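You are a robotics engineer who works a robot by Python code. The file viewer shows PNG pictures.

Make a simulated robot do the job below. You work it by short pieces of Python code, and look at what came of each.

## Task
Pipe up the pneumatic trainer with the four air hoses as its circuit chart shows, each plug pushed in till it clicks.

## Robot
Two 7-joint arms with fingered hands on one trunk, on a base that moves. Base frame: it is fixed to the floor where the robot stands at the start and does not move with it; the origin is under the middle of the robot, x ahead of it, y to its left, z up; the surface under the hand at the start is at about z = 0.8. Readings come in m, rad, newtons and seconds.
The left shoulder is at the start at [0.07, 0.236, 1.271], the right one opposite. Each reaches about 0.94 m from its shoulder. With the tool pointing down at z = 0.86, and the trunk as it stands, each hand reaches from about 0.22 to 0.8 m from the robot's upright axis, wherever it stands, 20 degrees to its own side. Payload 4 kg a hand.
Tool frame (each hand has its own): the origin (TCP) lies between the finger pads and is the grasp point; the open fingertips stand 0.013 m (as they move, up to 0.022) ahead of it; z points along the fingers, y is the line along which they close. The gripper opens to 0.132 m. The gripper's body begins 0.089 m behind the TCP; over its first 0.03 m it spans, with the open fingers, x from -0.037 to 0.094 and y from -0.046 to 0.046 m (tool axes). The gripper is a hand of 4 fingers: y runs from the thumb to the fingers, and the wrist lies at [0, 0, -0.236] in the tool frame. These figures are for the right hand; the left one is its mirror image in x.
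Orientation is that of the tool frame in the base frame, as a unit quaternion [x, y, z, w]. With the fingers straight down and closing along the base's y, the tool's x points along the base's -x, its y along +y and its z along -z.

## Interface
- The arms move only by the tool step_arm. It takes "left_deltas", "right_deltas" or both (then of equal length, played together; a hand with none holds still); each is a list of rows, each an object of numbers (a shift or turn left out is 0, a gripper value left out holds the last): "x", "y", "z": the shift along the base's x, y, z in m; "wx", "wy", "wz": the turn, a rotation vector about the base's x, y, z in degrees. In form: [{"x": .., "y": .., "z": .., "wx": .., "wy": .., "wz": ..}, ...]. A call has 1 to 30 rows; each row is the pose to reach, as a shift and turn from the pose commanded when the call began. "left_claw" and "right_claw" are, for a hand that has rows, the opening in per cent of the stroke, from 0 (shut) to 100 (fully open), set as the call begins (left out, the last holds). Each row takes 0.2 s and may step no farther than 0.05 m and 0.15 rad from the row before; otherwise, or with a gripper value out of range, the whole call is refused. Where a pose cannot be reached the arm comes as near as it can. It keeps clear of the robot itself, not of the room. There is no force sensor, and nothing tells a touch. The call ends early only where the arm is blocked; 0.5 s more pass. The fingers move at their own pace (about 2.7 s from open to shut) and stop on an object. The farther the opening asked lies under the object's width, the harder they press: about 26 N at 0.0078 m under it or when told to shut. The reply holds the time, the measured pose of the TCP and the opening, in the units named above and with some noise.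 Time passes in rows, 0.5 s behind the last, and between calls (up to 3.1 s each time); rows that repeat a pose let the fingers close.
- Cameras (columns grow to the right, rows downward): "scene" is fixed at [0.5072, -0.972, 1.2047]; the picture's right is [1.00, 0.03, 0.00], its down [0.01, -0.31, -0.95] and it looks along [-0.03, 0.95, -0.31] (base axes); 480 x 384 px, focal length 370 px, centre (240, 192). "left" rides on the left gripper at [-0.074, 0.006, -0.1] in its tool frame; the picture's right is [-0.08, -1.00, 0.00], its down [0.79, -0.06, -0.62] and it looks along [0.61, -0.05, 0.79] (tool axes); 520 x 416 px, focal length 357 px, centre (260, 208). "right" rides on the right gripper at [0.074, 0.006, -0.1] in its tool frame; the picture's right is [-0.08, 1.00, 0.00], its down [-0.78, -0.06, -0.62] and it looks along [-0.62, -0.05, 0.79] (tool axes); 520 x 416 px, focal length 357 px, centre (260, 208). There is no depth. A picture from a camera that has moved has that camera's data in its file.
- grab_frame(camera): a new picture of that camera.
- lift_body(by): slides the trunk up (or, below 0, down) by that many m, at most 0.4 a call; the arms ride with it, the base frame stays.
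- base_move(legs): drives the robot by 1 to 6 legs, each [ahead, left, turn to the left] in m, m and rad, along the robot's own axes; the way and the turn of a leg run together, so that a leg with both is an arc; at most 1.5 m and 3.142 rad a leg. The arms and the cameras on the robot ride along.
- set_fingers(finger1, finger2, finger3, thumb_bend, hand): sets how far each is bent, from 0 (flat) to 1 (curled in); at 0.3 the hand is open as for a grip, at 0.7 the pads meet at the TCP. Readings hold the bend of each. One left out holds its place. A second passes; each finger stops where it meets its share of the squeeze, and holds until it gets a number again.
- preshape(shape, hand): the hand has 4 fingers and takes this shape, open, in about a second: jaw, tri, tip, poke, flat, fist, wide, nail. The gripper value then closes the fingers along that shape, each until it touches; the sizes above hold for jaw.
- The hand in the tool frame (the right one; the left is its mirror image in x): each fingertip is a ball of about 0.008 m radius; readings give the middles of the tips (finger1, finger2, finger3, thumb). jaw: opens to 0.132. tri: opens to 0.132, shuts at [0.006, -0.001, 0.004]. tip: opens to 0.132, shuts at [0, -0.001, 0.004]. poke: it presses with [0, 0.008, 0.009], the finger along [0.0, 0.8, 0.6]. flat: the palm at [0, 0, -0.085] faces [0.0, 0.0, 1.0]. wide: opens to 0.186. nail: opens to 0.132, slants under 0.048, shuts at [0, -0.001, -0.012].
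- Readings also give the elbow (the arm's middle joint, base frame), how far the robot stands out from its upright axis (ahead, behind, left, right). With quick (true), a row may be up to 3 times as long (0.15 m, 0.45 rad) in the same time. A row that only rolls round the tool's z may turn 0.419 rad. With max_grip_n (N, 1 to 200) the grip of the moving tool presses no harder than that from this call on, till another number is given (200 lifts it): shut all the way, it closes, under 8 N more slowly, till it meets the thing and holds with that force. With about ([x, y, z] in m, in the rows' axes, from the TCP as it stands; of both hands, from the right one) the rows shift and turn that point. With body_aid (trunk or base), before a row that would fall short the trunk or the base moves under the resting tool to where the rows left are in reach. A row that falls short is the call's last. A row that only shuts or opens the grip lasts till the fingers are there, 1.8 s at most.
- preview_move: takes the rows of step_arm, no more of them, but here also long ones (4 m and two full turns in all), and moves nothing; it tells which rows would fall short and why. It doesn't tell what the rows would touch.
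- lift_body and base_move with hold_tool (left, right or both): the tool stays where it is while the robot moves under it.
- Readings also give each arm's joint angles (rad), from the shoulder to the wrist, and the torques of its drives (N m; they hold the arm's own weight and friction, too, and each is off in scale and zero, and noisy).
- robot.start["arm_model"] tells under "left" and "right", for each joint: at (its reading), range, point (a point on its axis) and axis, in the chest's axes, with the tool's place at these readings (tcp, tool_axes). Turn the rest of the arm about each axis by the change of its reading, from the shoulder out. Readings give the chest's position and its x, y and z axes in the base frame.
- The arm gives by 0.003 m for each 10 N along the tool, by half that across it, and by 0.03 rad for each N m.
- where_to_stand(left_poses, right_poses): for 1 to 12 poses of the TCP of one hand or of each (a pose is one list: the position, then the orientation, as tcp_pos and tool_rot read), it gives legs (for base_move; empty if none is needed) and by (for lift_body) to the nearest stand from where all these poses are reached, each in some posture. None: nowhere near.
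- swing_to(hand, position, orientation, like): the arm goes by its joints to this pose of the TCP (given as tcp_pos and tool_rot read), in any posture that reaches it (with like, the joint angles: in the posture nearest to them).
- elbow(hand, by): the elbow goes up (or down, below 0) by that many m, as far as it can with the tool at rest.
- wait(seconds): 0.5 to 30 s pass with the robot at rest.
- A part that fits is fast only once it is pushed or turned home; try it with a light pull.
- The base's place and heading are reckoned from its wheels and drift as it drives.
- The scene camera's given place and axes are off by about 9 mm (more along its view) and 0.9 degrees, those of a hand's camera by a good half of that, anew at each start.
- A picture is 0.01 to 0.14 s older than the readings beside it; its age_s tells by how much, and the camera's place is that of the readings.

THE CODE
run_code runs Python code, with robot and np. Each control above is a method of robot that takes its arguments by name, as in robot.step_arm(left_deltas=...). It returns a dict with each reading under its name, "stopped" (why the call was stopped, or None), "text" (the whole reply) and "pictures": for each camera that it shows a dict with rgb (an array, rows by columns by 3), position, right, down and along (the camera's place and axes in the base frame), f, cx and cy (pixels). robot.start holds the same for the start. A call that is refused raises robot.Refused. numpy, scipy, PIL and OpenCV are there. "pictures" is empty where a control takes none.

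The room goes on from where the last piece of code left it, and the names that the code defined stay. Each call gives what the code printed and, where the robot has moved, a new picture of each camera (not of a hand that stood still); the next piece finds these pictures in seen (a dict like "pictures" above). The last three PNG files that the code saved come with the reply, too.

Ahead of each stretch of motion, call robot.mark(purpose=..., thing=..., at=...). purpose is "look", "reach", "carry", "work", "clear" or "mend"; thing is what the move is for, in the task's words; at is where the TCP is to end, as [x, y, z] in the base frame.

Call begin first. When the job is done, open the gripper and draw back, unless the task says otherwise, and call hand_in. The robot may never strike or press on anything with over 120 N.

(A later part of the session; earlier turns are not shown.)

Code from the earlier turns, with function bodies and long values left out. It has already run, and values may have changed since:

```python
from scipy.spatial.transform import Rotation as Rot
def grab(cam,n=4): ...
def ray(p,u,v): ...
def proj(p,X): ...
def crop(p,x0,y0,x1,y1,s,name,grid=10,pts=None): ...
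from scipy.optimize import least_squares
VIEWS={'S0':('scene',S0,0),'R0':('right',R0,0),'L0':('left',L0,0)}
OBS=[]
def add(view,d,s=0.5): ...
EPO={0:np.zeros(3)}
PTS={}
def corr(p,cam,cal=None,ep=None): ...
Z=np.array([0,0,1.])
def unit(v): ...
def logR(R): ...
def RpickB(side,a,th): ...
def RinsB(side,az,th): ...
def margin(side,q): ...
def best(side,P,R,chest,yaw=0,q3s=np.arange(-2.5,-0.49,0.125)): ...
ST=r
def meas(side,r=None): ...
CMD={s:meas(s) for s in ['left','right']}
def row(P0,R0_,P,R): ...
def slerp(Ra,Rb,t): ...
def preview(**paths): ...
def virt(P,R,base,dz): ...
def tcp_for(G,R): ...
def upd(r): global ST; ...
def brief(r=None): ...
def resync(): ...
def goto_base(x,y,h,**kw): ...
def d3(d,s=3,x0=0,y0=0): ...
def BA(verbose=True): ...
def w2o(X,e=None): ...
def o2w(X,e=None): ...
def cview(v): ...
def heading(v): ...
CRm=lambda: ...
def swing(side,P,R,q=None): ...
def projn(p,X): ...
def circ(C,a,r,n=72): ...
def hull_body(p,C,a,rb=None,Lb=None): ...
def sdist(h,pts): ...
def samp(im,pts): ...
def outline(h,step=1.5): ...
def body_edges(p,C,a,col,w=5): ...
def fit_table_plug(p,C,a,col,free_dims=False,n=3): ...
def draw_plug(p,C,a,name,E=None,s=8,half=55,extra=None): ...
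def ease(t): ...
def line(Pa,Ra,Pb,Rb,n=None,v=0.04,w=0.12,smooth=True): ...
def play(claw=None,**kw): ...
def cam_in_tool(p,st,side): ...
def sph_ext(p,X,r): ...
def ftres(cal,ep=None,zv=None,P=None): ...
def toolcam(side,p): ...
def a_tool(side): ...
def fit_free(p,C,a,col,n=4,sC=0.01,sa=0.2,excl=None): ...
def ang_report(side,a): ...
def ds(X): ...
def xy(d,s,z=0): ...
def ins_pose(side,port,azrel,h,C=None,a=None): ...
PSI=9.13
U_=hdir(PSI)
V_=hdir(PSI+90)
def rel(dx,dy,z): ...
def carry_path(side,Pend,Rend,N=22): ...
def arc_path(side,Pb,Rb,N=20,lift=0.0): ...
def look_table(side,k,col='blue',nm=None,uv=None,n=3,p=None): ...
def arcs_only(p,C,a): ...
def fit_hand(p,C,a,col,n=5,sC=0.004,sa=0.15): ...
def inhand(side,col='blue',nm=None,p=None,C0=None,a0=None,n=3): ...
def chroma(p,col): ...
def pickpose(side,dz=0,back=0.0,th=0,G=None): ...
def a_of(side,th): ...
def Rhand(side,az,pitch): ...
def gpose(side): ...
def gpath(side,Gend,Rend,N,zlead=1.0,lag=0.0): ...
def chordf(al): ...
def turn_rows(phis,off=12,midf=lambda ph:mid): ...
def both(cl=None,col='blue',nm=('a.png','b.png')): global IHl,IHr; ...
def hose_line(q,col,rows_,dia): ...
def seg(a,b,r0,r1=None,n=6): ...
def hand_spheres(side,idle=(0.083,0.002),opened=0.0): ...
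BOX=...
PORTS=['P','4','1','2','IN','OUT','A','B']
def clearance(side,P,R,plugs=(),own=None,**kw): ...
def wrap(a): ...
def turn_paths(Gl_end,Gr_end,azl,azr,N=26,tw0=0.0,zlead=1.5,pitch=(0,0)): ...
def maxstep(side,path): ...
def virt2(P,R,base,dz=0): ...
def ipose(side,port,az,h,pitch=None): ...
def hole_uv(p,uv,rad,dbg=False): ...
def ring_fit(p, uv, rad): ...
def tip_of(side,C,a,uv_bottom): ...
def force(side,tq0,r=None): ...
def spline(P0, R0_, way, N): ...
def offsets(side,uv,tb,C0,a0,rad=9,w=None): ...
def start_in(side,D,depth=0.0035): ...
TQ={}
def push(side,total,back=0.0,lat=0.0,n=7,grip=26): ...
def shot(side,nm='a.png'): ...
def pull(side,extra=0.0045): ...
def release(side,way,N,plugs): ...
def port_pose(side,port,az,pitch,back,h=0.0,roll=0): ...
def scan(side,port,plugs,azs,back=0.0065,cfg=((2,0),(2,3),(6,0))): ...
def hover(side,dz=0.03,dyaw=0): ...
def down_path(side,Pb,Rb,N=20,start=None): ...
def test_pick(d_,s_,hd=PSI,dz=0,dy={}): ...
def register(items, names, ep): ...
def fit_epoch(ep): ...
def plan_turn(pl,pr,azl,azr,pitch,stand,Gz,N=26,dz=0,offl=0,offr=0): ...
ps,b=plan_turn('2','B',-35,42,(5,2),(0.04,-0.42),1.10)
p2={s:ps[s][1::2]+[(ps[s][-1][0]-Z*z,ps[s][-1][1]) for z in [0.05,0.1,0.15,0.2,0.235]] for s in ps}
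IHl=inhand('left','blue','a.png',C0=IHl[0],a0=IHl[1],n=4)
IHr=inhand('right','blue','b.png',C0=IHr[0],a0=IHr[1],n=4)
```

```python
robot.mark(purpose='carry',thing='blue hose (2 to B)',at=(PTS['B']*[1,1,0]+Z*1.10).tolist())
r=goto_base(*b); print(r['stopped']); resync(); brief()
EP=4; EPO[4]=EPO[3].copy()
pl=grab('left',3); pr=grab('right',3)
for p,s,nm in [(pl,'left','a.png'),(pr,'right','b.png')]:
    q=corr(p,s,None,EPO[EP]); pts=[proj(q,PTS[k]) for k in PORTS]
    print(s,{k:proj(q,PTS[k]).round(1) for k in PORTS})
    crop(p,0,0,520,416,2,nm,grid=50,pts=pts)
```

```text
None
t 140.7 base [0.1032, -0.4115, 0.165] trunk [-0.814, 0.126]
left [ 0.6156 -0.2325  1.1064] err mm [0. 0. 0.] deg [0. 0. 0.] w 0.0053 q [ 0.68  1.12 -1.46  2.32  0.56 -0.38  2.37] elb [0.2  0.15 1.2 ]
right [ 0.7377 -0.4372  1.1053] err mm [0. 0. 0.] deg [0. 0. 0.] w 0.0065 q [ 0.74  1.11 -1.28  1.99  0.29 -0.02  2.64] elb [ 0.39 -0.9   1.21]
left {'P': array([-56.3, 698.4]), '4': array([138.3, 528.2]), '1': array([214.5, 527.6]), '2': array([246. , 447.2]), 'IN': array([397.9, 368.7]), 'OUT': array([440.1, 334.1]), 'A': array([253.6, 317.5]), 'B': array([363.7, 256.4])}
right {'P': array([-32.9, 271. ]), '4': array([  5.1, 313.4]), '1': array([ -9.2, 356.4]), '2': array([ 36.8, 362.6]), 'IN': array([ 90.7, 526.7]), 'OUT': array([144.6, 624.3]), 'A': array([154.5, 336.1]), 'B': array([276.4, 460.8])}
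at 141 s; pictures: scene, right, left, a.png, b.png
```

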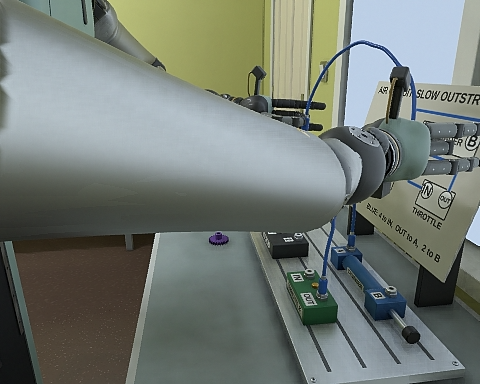

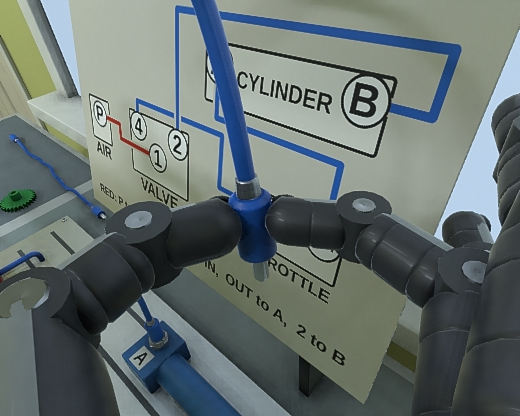

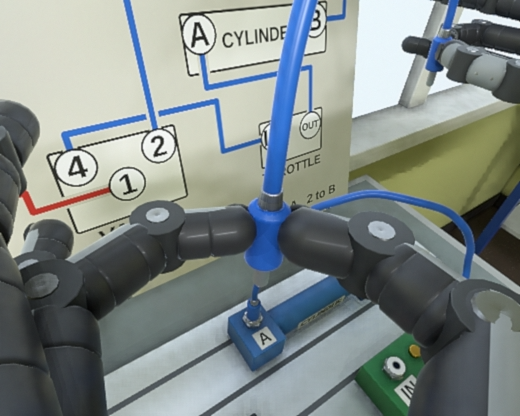

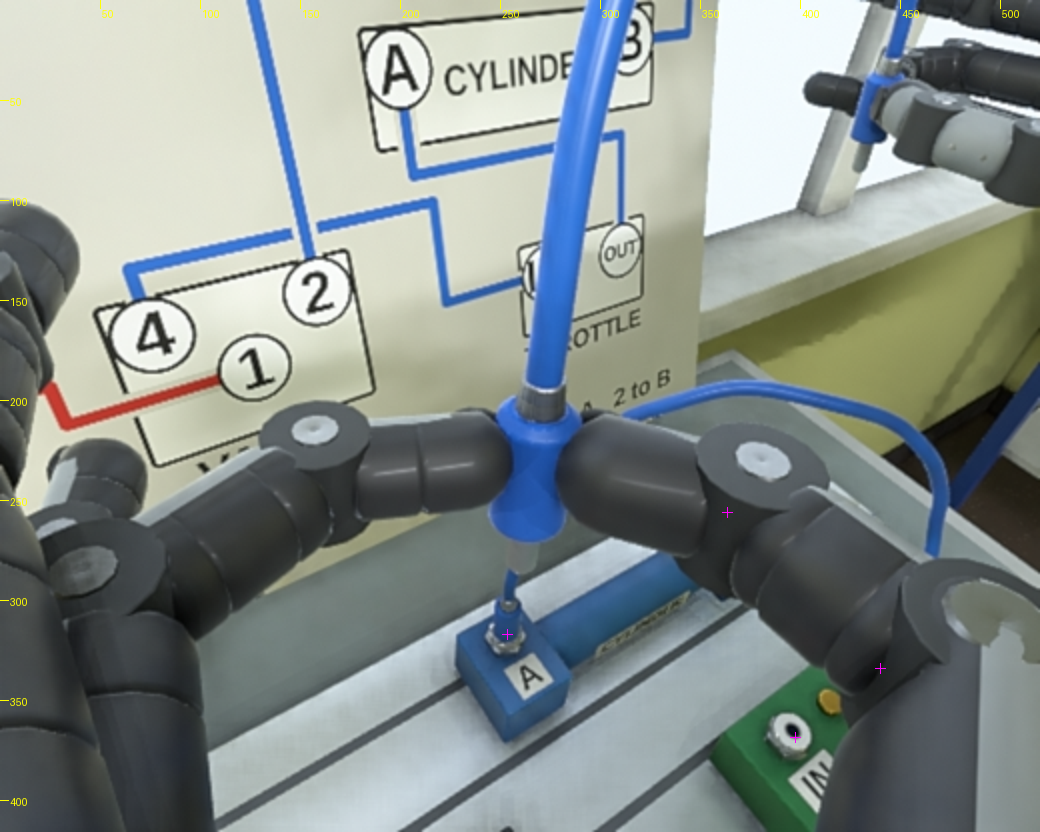

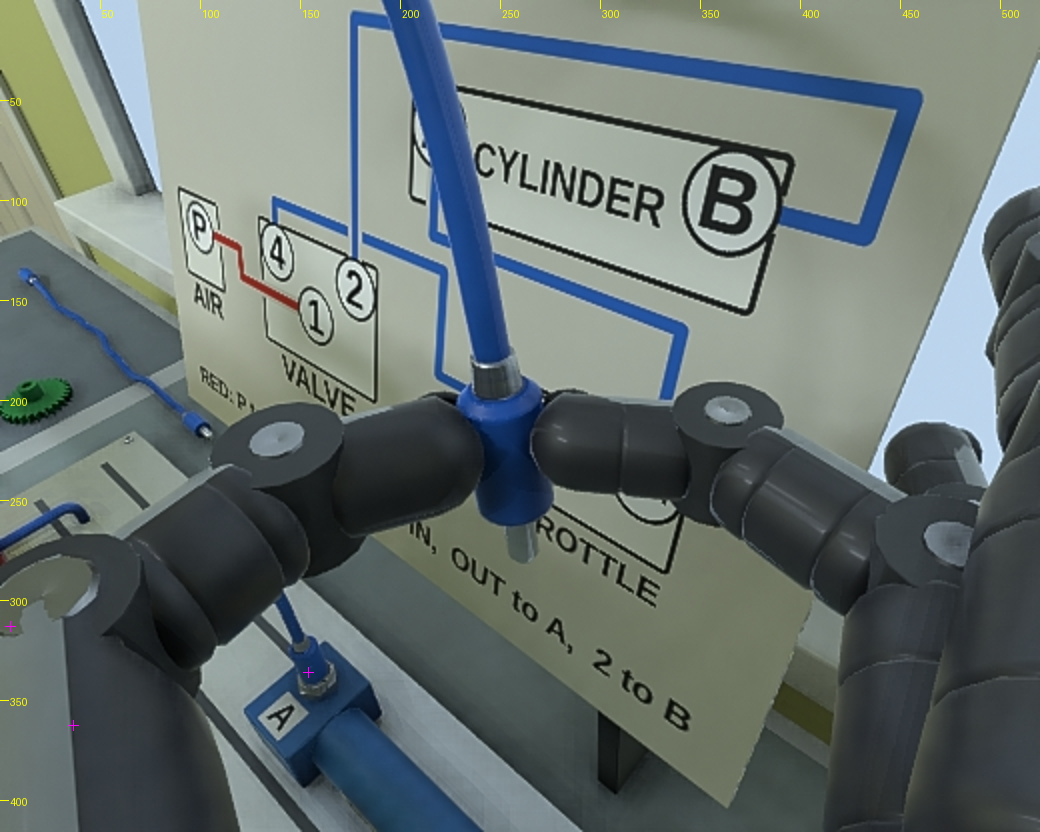

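```python
print(list(VIEWS.items())[-1][0], type(list(VIEWS.values())[-1]), [type(x) for x in list(VIEWS.values())[-1]])
VIEWS['e4l']=('left',pl,4); VIEWS['e4r']=('right',pr,4)
h=hole_uv(pl,(396.5,366.5),4); print(h)
add('e4l',{'IN':h[:2]},0.5); add('e4l',{'ch1':(127.5,184),'ch2':(158.5,145.5),'ch4':(77,167.5),'A':(252.7,316.5)},1.5)
add('e4r',{'ch1':(158,159),'ch2':(178,143),'ch4':(138,126),'chP':(99.5,113),'chartLR':(363,403.5),'A':(157.5,337.5)},1.5)
fit_epoch(4)
for s,p in [('left',pl),('right',pr)]:
    q=corr(p,s,None,EPO[4])
    for v,k,u,w,sg in OBS:
        if v=='e4'+s[0]: print(s,k,(proj(q,PTS[k])-[u,w]).round(1))
for s,port,az,pt in [('left','2',-35,5),('right','B',42,1)]:
    P,R=ipose(s,port,az,0.012,pt); print(s,P,CMD[s][0],np.degrees(logR(R@CMD[s][1].T)).round(1))
# A-OUT arch in the vertical plane through A, OUT
q=corr(pl,'left',None,EPO[4]); n=unit(np.cross(PTS['A']-PTS['OUT'],Z))
for uv in [(320,204),(345,196),(375,193),(410,199),(445,210),(465,235),(468,270)]:
    o,d=ray(q,*uv); t=((PTS['A']-o)@n)/(d@n); print(uv,ds(o+d*t))
```

```text
R11 <class 'tuple'> [<class 'str'>, <class 'dict'>, <class 'int'>]
(np.float64(396.4547415923842), np.float64(365.3715727703275), np.float64(38.95577090321778))
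epoch 4 [ 0.0012 -0.0005  0.0037] rms 0.6389860401144865
left IN [-0.   0.3]
left ch1 [ 0.6 -0.2]
left ch2 [1.1 1. ]
left ch4 [ 0.7 -0.1]
left A [ 0.3 -1.5]
right ch1 [-0.2 -1.2]
right ch2 [-1.6  1.5]
right ch4 [ 0.6 -0.3]
right chP [0.1 0.5]
right chartLR [ 0.9 -1. ]
right A [-0.3 -2.7]
left [ 0.6139 -0.2366  0.9028] [ 0.6156 -0.2325  1.1064] [ 0.   0.2 -0.6]
right [ 0.7373 -0.4396  0.9017] [ 0.7377 -0.4372  1.1053] [ 0.9 -0.6 -0.6]
(320, 204) [ 0.6303 -0.4247  1.0191]
(345, 196) [ 0.6207 -0.4374  1.0287]
(375, 193) [ 0.6088 -0.4533  1.0339]
(410, 199) [ 0.5934 -0.4738  1.0315]
(445, 210) [ 0.5765 -0.4961  1.0244]
(465, 235) [ 0.5613 -0.5164  1.0014]
(468, 270) [ 0.5483 -0.5336  0.9612]
at 141 s; pictures: none, as the robot has not moved
```

```python
def poly(pts,n=8):
    pts=np.array(pts); return np.concatenate([np.linspace(a,b,n,endpoint=False) for a,b in zip(pts,pts[1:])])
ARCH={'AO':poly([[.654,-.393,.87],[.652,-.396,.93],[.643,-.408,.985],[.63,-.425,1.019],[.609,-.453,1.034],[.5765,-.496,1.024],[.561,-.516,1.0],[.548,-.534,.961],[.54,-.546,.89],[.54,-.546,.87]])}
def hose_clear(side,P,R,**kw):
    S=hand_spheres(side,**kw); X=np.array([o2w(x) for x in S[:,:3]@R.T+P]); D=np.c_[X@U_,X@V_,X[:,2]]
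    return {k:round(float((np.linalg.norm(D[:,None]-A[None],axis=2)-S[:,3:4]-0.003).min()),3) for k,A in ARCH.items()}
def wclear(side,P,R,plugs,own,**kw):
    return clearance(side,o2w(P),Rot.from_rotvec([0,0,EPO[EP][2]]).as_matrix()@R,plugs,own,**kw)
ps={}
for s,port,az,pt in [('left','2',-35,5),('right','B',42,1)]:
    P,R=ipose(s,port,az,0.011,pt)
    G=P+R@(IHl if s=='left' else IHr)[0]
    ps[s]=down_path(s,P,R,10)
    ps[s]=line(*CMD[s],P,R,n=10)
    print(s,[hose_clear(s,*x)['AO'] for x in ps[s]],[round(float(wclear(s,*x,['A','OUT'],port)[0]),3) for x in ps[s]],maxstep(s,ps[s]))
    print('home',wclear(s,P-Z*0.025,R,['A','OUT'],port))
print(preview(**ps)['text'][:100])
```

```text
left [0.126, 0.118, 0.11, 0.106, 0.105, 0.105, 0.105, 0.105, 0.105, 0.105] [0.14, 0.135, 0.129, 0.122, 0.114, 0.089, 0.064, 0.043, 0.026, 0.016] (np.float64(0.026), np.float64(0.001))
home (np.float64(-0.0014934106663708306), 'box0', np.int64(26))
right [0.065, 0.049, 0.032, 0.021, 0.019, 0.024, 0.027, 0.028, 0.029, 0.03] [0.051, 0.046, 0.041, 0.035, 0.029, 0.024, 0.021, 0.019, 0.019, 0.02] (np.float64(0.026), np.float64(0.003))
home (np.float64(0.0005343598587235071), 'box8', np.int64(21))
every row is in reach
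left fingertips at the last pose, as now bent (base frame): [[0.654, -0.169, 0
at 141 s; pictures: scene
```

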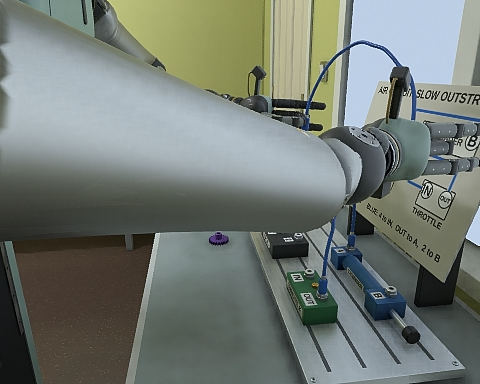

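```python
robot.mark(purpose='carry',thing='blue hose (2 to B)',at=ps['right'][-1][0].tolist())
r=play(**ps,max_grip_n=12); brief()
IHl=inhand('left','blue',None,C0=IHl[0],a0=IHl[1],n=4)
IHr=inhand('right','blue',None,C0=IHr[0],a0=IHr[1],n=4)
crop(IHl[2],200,185,330,365,6,'a.png'); crop(IHr[2],190,180,320,360,6,'b.png')
```

```text
t 143.1 base [0.1032, -0.4115, 0.165] trunk [-0.814, 0.126]
left [ 0.615  -0.2363  0.8998] err mm [ 1.1  0.3 -2. ] deg [-0.07 -0.32 -0.1 ] w 0.0048 q [ 0.46  0.83 -1.57  1.74  0.76  0.02  2.35] elb [0.21 0.09 1.1 ]
right [ 0.7379 -0.4393  0.9007] err mm [ 0.6  0.3 -0. ] deg [-0.26  0.04  0.37] w 0.0062 q [ 0.5   0.78 -1.34  1.43  0.51  0.34  2.52] elb [ 0.38 -0.83  1.1 ]
left C [ 0.0056 -0.0029 -0.0063] lean 1.8 side -0.2 res 0.19 45 px [266.6 234.5] tip px [260.8 281.9]
right C [-0.0048 -0.0043 -0.006 ] lean 3.3 side 0.1 res 0.13 21 px [250.7 223.1] tip px [256.5 269.7]
at 143 s; pictures: scene, right, left, a.png, b.png
```

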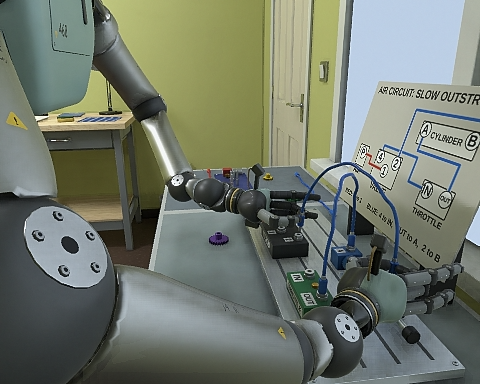

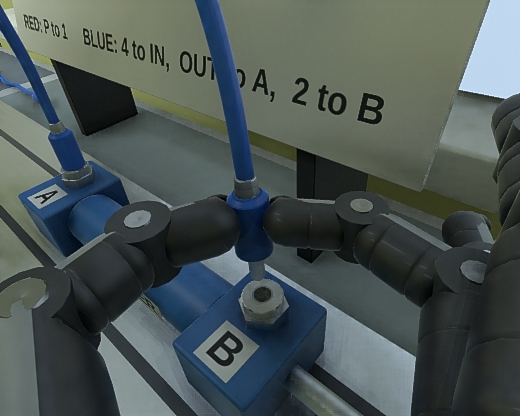

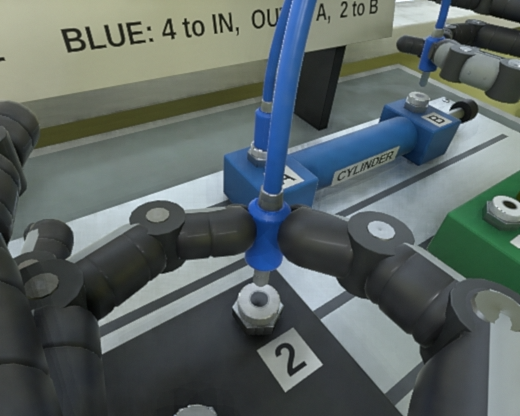

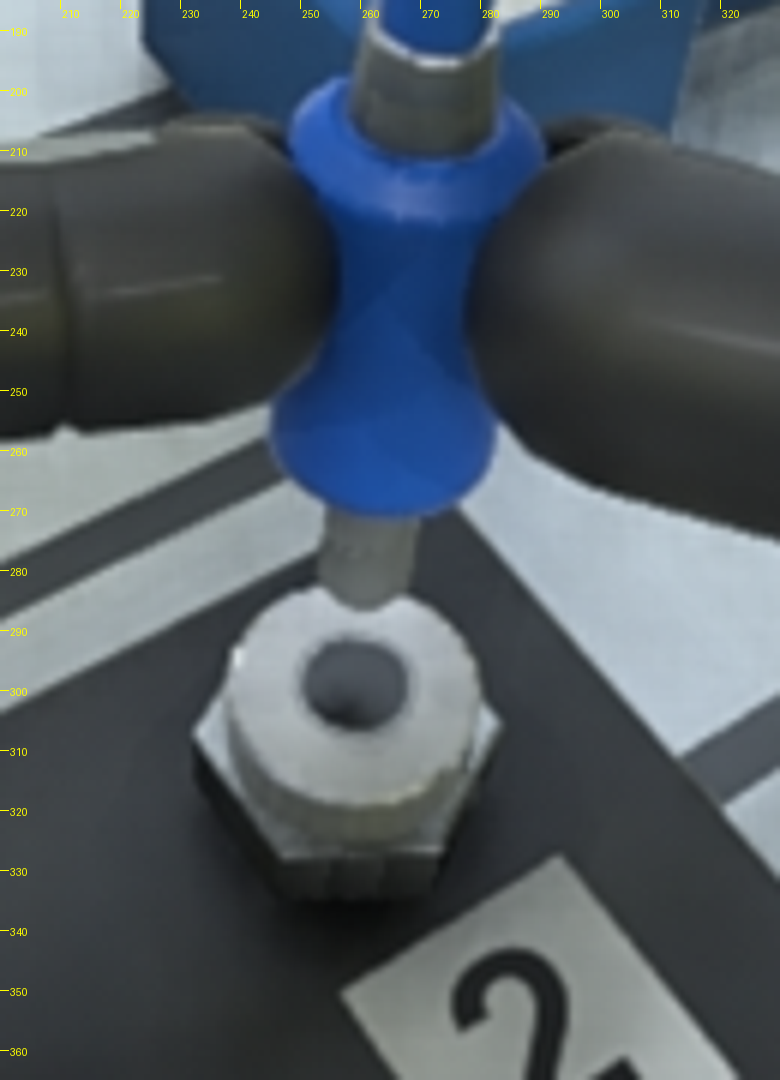

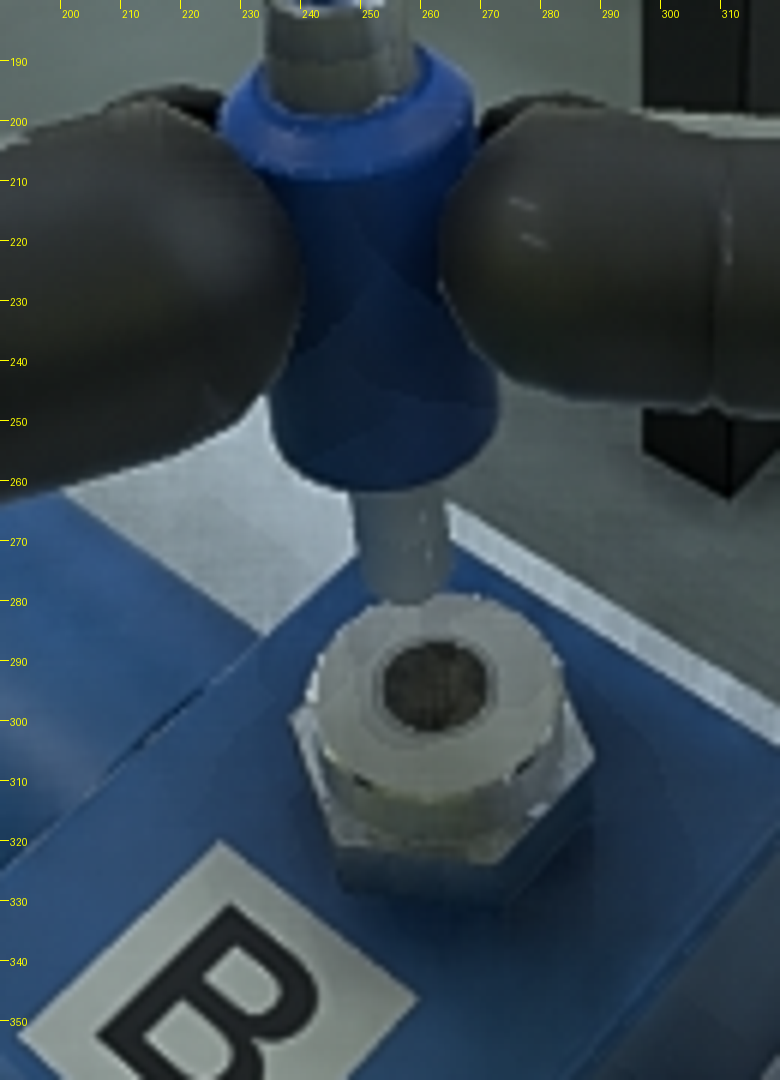

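```python
Dl=offsets('left',(259.3,299),(260.5,286.7),np.array([0.0054,-0.0029,-0.0063]),a_of('left',1.8))
Dr=offsets('right',(262.5,294.2),(257.8,280.7),np.array([-0.004,-0.004,-0.0072]),a_of('right',0))
Dr2=offsets('right',(262.5,294.2),(257.8,280.7),np.array([-0.0045,-0.004,-0.0062]),a_of('right',1.5))
pl=grab('left',6); crop(pl,390,25,460,125,10,'a.png')
for s,D in [('left',Dl),('right',Dr),('right',Dr2)]:
    R=CMD[s][1]; h=unit([R[0,2],R[1,2],0]); print(s,'fwd %.1f lat(y) %.1f z %.1f'%(D@h*1000,D@R[:,1]*1000,D[2]*1000))
```

```text
left hole px [259.3 299.7 221.3] ring px expected 41.5 tip [ 0.0308 -0.0028 -0.0056] model [ 0.0307 -0.0029 -0.0055] hole-tip [ -1.1   0.1 -10.7]
right hole px [262.5 294.7 221.7] ring px expected 42.1 tip [-0.0301 -0.0038 -0.0078] model [-0.0294 -0.004  -0.0072] hole-tip [ 0.  -1.8 -9.8]
right hole px [262.5 294.7 221.7] ring px expected 42.1 tip [-0.0313 -0.0038 -0.0067] model [-0.0298 -0.004  -0.0055] hole-tip [-0.6 -2.6 -8.6]
left fwd -1.0 lat(y) -0.4 z -10.7
right fwd -1.3 lat(y) 1.1 z -9.8
right fwd -2.4 lat(y) 1.2 z -8.6
at 143 s; pictures: a.png
```

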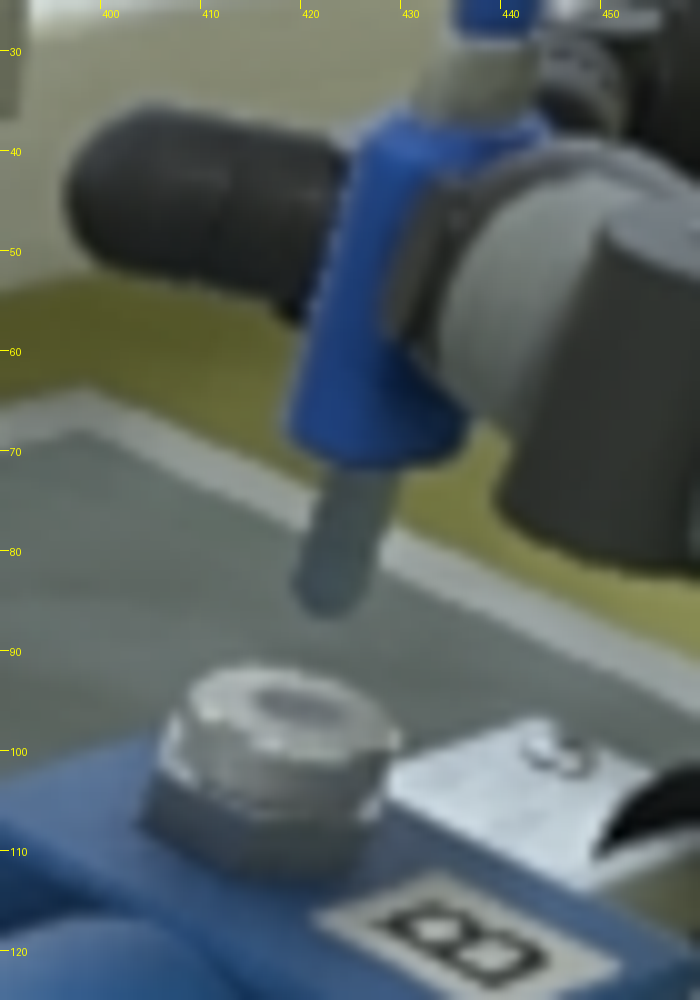

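```python
def two_view(obs,port):
    # obs: list of (cam, pic, hole uv, tip uv); returns hole - tip in odometry axes
    H=PTS[port]
    def f(x):
        o=[]
        for cam,p,hu,tu in obs:
            q=corr(p,cam,None,EPO[EP]); o.append(proj(q,H)-proj(q,H-x)-(np.array(hu)-np.array(tu)))
        return np.concatenate(o)
    s=least_squares(f,np.zeros(3),x_scale=0.001); print('two-view hole-tip',(s.x*1000).round(1),'res',s.fun.round(1)); return s.x
D2=two_view([('left',pl,(420.0,95.6),(422.4,85.8)),('right',IHr[2],(262.5,294.5),(257.8,276.0))],'B')
R=CMD['right'][1]; h=unit([R[0,2],R[1,2],0]); print('fwd %.1f lat %.1f'%(D2@h*1000,D2@R[:,1]*1000))
q=corr(pl,'left',None,EPO[EP]); print(proj(q,PTS['B']),proj(q,PTS['B']+Z*0.03)-proj(q,PTS['B']))
```

```text
two-view hole-tip [-0.2 -2.1 -9. ] res [ 0.3  0.4  0.1 -0.2]
fwd -1.8 lat 1.2
[421.2145  96.9382] [ 14.7728 -36.3681]
at 143 s; pictures: none, as the robot has not moved
```

```python
def start_rows(side,D,depth=0.0035):
    P,R=CMD[side]; h=-D[2]; dxy=np.array([D[0],D[1],0])
    zs=[h*0.35,h-0.002,h+0.0008,h+depth]
    return [(P+dxy-Z*z,R) for z in zs]
Dr=np.array([-0.0002,-0.0020,-0.0093])
robot.mark(purpose='work',thing='blue hose plugs into ports 2 and B',at=(CMD['right'][0]+Dr-Z*0.0145).tolist())
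for s in ['left','right']: TQ[s]=np.array(ST[s+'_joint torques'])
r=play(left=start_rows('left',Dl),right=start_rows('right',Dr)); brief()
print([force(s,TQ[s]) for s in ['left','right']])
shot('left','a.png'); shot('right','b.png'); crop(grab('left',3),390,45,460,125,8,'c.png')
```

```text
t 144.2 base [0.1032, -0.4115, 0.165] trunk [-0.814, 0.126]
left [ 0.6135 -0.2361  0.8883] err mm [0.6 0.4 0.6] deg [-0.08 -0.41  0.07] w 0.0048 q [ 0.44  0.81 -1.56  1.7   0.77  0.04  2.36] elb [0.21 0.08 1.1 ]
right [ 0.7381 -0.4408  0.8876] err mm [ 1.   0.8 -0.3] deg [0.17 0.07 0.07] w 0.0061 q [ 0.5   0.76 -1.36  1.37  0.54  0.37  2.54] elb [ 0.38 -0.82  1.1 ]
[3.2, 1.8]
at 144 s; pictures: scene, right, left, a.png, b.png, c.png
```

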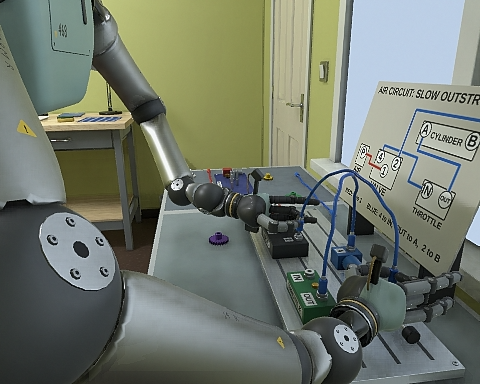

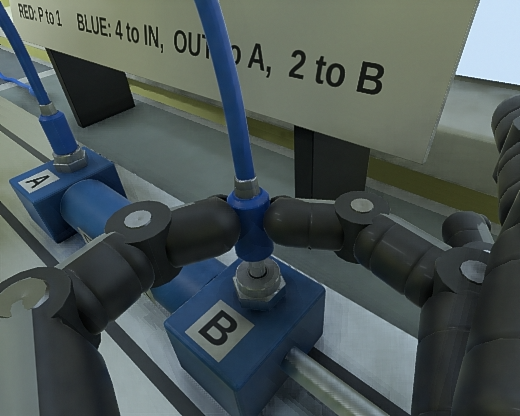

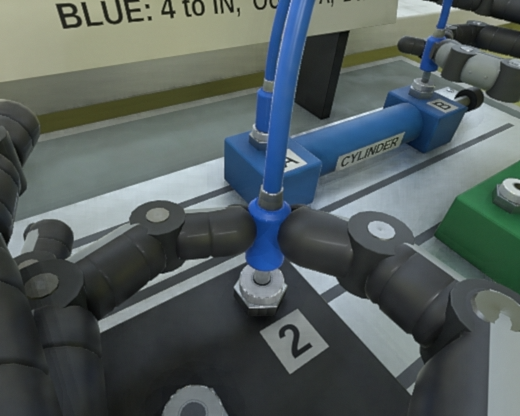

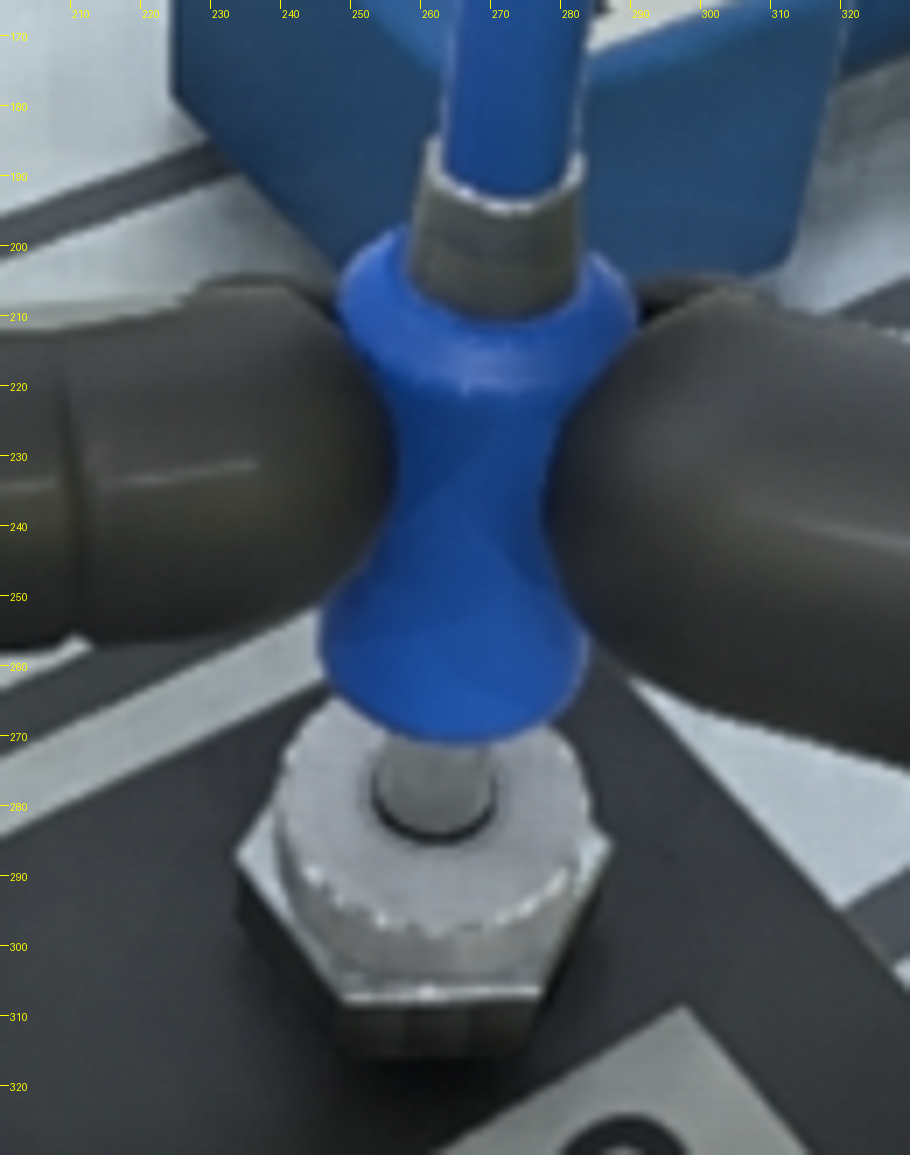

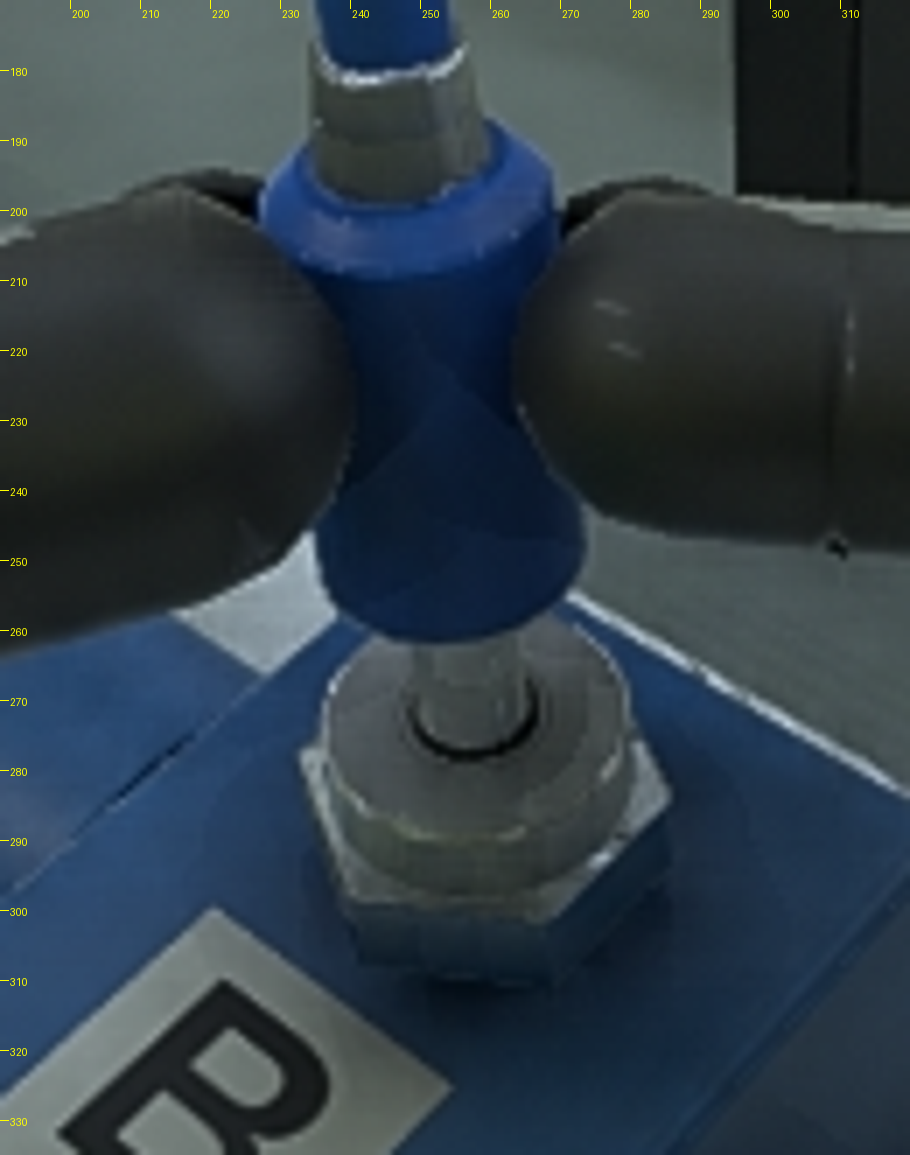

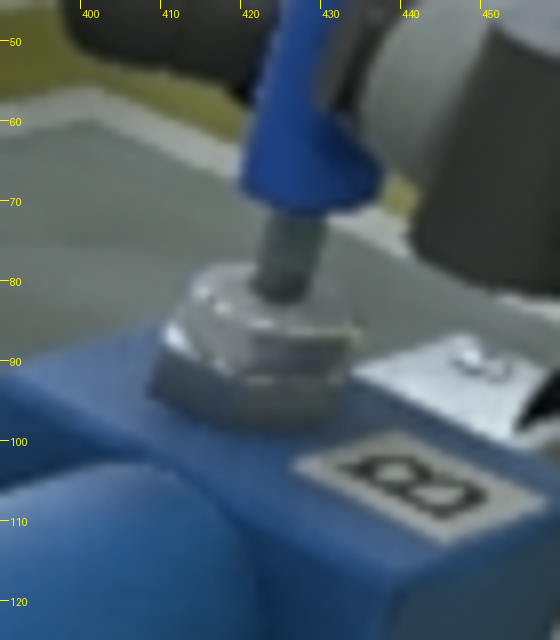

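```python
def push_rows(side,total,back=0.0,lat=0.0,n=7,hold=5):
    P,R=CMD[side]; h=unit([R[0,2],R[1,2],0]); dl=-h*back+R[:,1]*lat
    return [(P+dl*(i+1)/hold*0.5-Z*0.0012*(i+1)/hold,R) for i in range(hold)]+[(P+dl-Z*(0.0012+(total-0.0012)*(i+1)/n),R) for i in range(n)]
def report(sides=('left','right')):
    for s in sides: print(s,'force',force(s,TQ[s]),'err',((meas(s)[0]-CMD[s][0])*1000).round(1),'w',ST[s+'_gripper_width'],'z',meas(s)[0][2].round(4))
r=play(left=push_rows('left',0.0185,back=0.0005),right=push_rows('right',0.0185,back=0.0005),max_grip_n=26); report()
shot('left','a.png'); shot('right','b.png'); crop(grab('left',3),390,35,460,115,8,'c.png')
```

```text
left force 24.3 err [ 1.4 -3.1 14.7] w 0.0036 z 0.8839
right force 10.5 err [-1.5 -0.5  5.3] w 0.005 z 0.8747
at 147 s; pictures: scene, right, left, a.png, b.png, c.png
```

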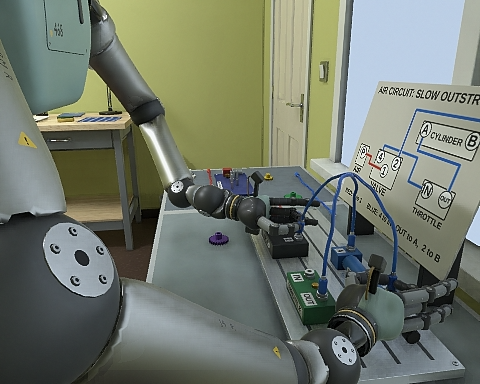

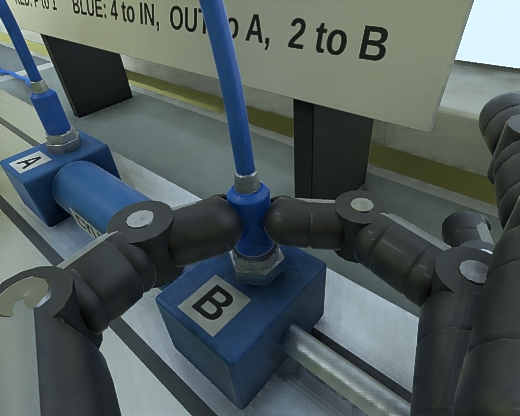

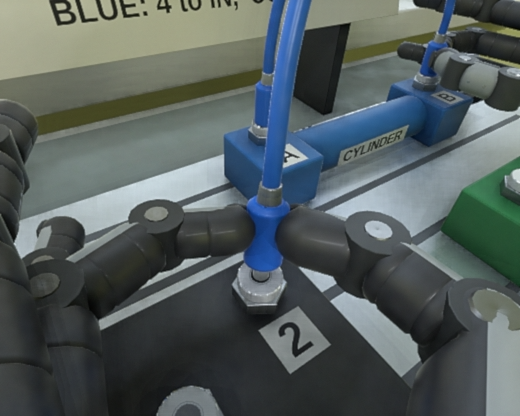

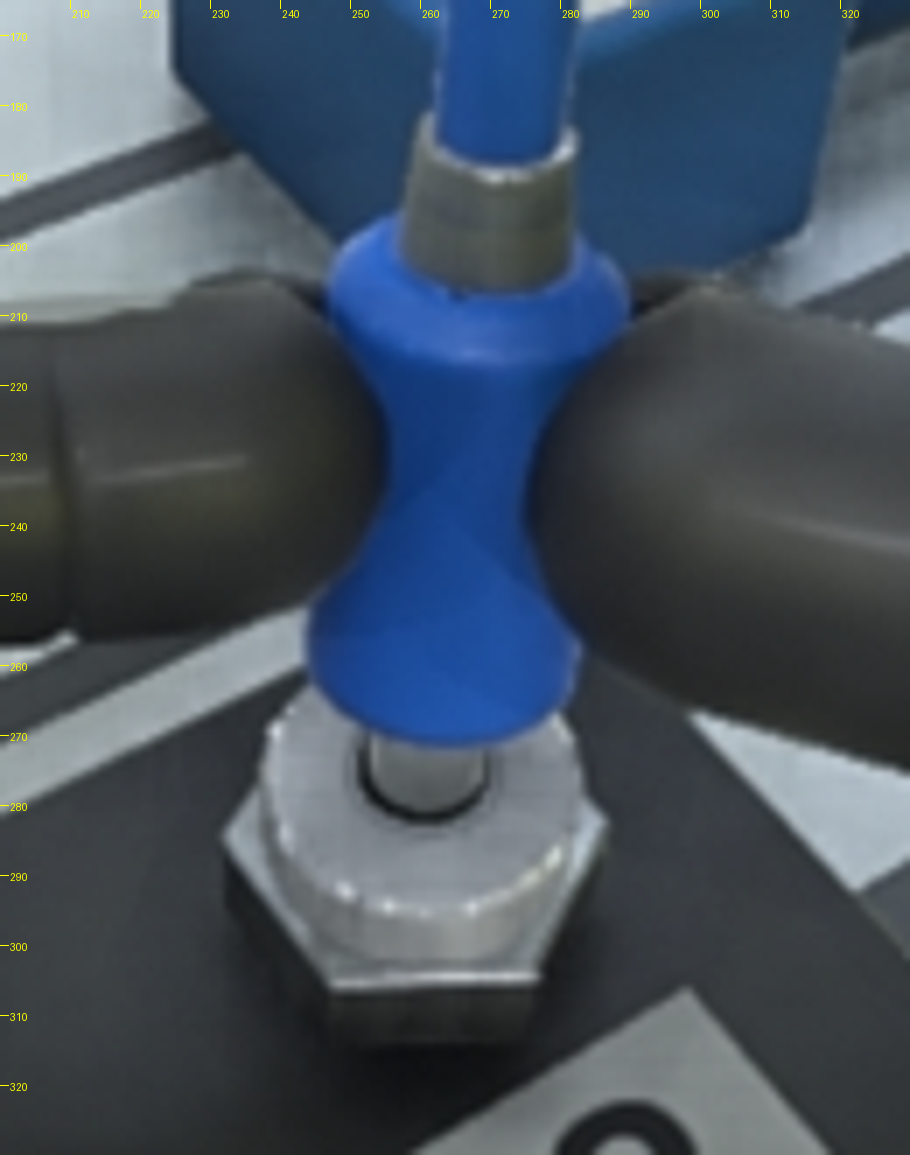

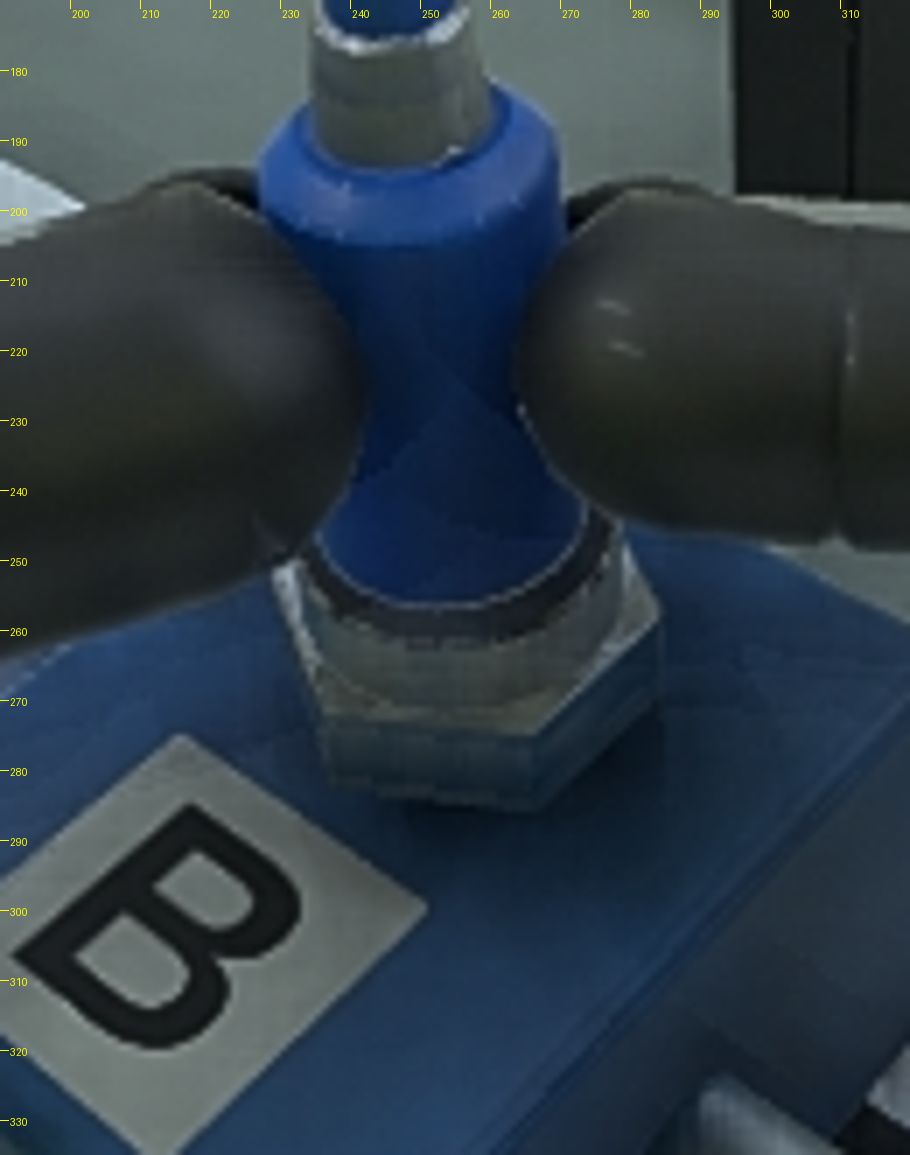

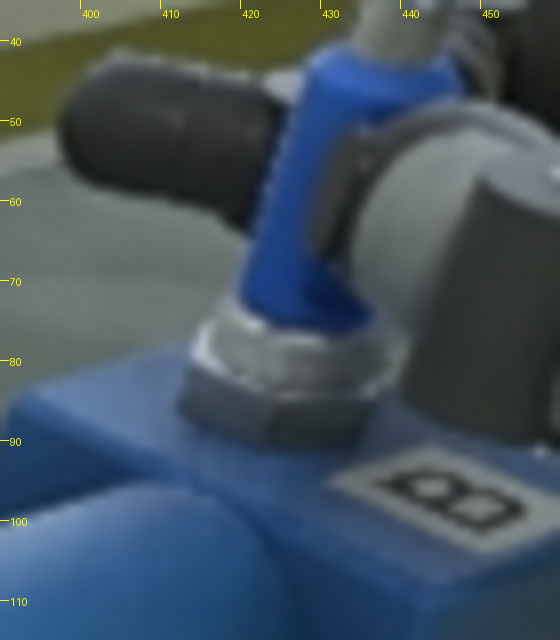

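```python
IHl1=inhand('left','blue','a.png',C0=IHl[0],a0=IHl[1],n=6)
Pm,Rm=meas('left'); print('pitch now',np.degrees(np.arcsin(-Rm[2,2])),'roll',np.degrees(np.arcsin(Rm[2,1])))
aw=Rm@IHl1[1]; h=unit([Rm[0,2],Rm[1,2],0]); print('stem fwd deg',np.degrees(aw@h),'lat',np.degrees(aw@np.cross(Z,h)))
print('C world - port',(o2w(Pm+Rm@IHl1[0])-PTS['2'])*1000)
for t in ST['left_fingertips']: print(t,ds(o2w(Pm+Rm@np.array(t))))
print(wclear('left',Pm,Rm,['A','OUT'],'2'))
print(BOX)
p=grab('scene',4); crop(p,225,170,345,270,8,'b.png')
crop(grab('left',2),0,0,520,416,2,'c.png',grid=50)
```

```text
left C [ 0.0041 -0.0024 -0.0076] lean -1.6 side -0.4 res 0.03 45 px [265.6 233.7] tip px [260.2 285.1]
pitch now 4.813987921693828 roll 1.3755114102505577
stem fwd deg -6.440964482854712 lat 0.9869485599851565
C world - port [ 0.517  -2.3678 19.5496]
[-0.023, 0.0775, 0.0034] [ 0.619  -0.2725  0.9084]
[0.0001, 0.01, -0.0112] [ 0.567  -0.3177  0.885 ]
[0.0231, 0.0744, 0.0063] [ 0.617  -0.2735  0.8621]
[0.0004, -0.0155, -0.0123] [ 0.5514 -0.3379  0.8842]
(np.float64(0.002524588669136532), '1', np.int64(20))
[(0.502, 0.579, -0.349, -0.22, 0.849), (0.516, 0.574, -0.163, -0.105, 0.849), (0.526, 0.556, -0.22, -0.192, 0.845), (0.502, 0.557, -0.568, -0.459, 0.849), (0.533, 0.544, -0.519, -0.508, 0.856), (0.623, 0.67, -0.415, -0.377, 0.849), (0.622, 0.67, -0.576, -0.536, 0.849), (0.632, 0.66, -0.54, -0.41, 0.848), (0.633, 0.653, -0.645, -0.576, 0.844), (0.476, 0.692, -0.68, -0.065, 0.817), (0.57, 0.615, -0.138, -0.128, 0.838), (0.23, 0.81, -0.754, 0.5, 0.801), (0.371, 0.421, -0.233, -0.183, 0.822), (0.752, 0.8, -0.245, -0.225, 0.95), (0.718, 0.77, -0.54, -0.52, 0.89)]
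at 147 s; pictures: a.png, b.png, c.png
```

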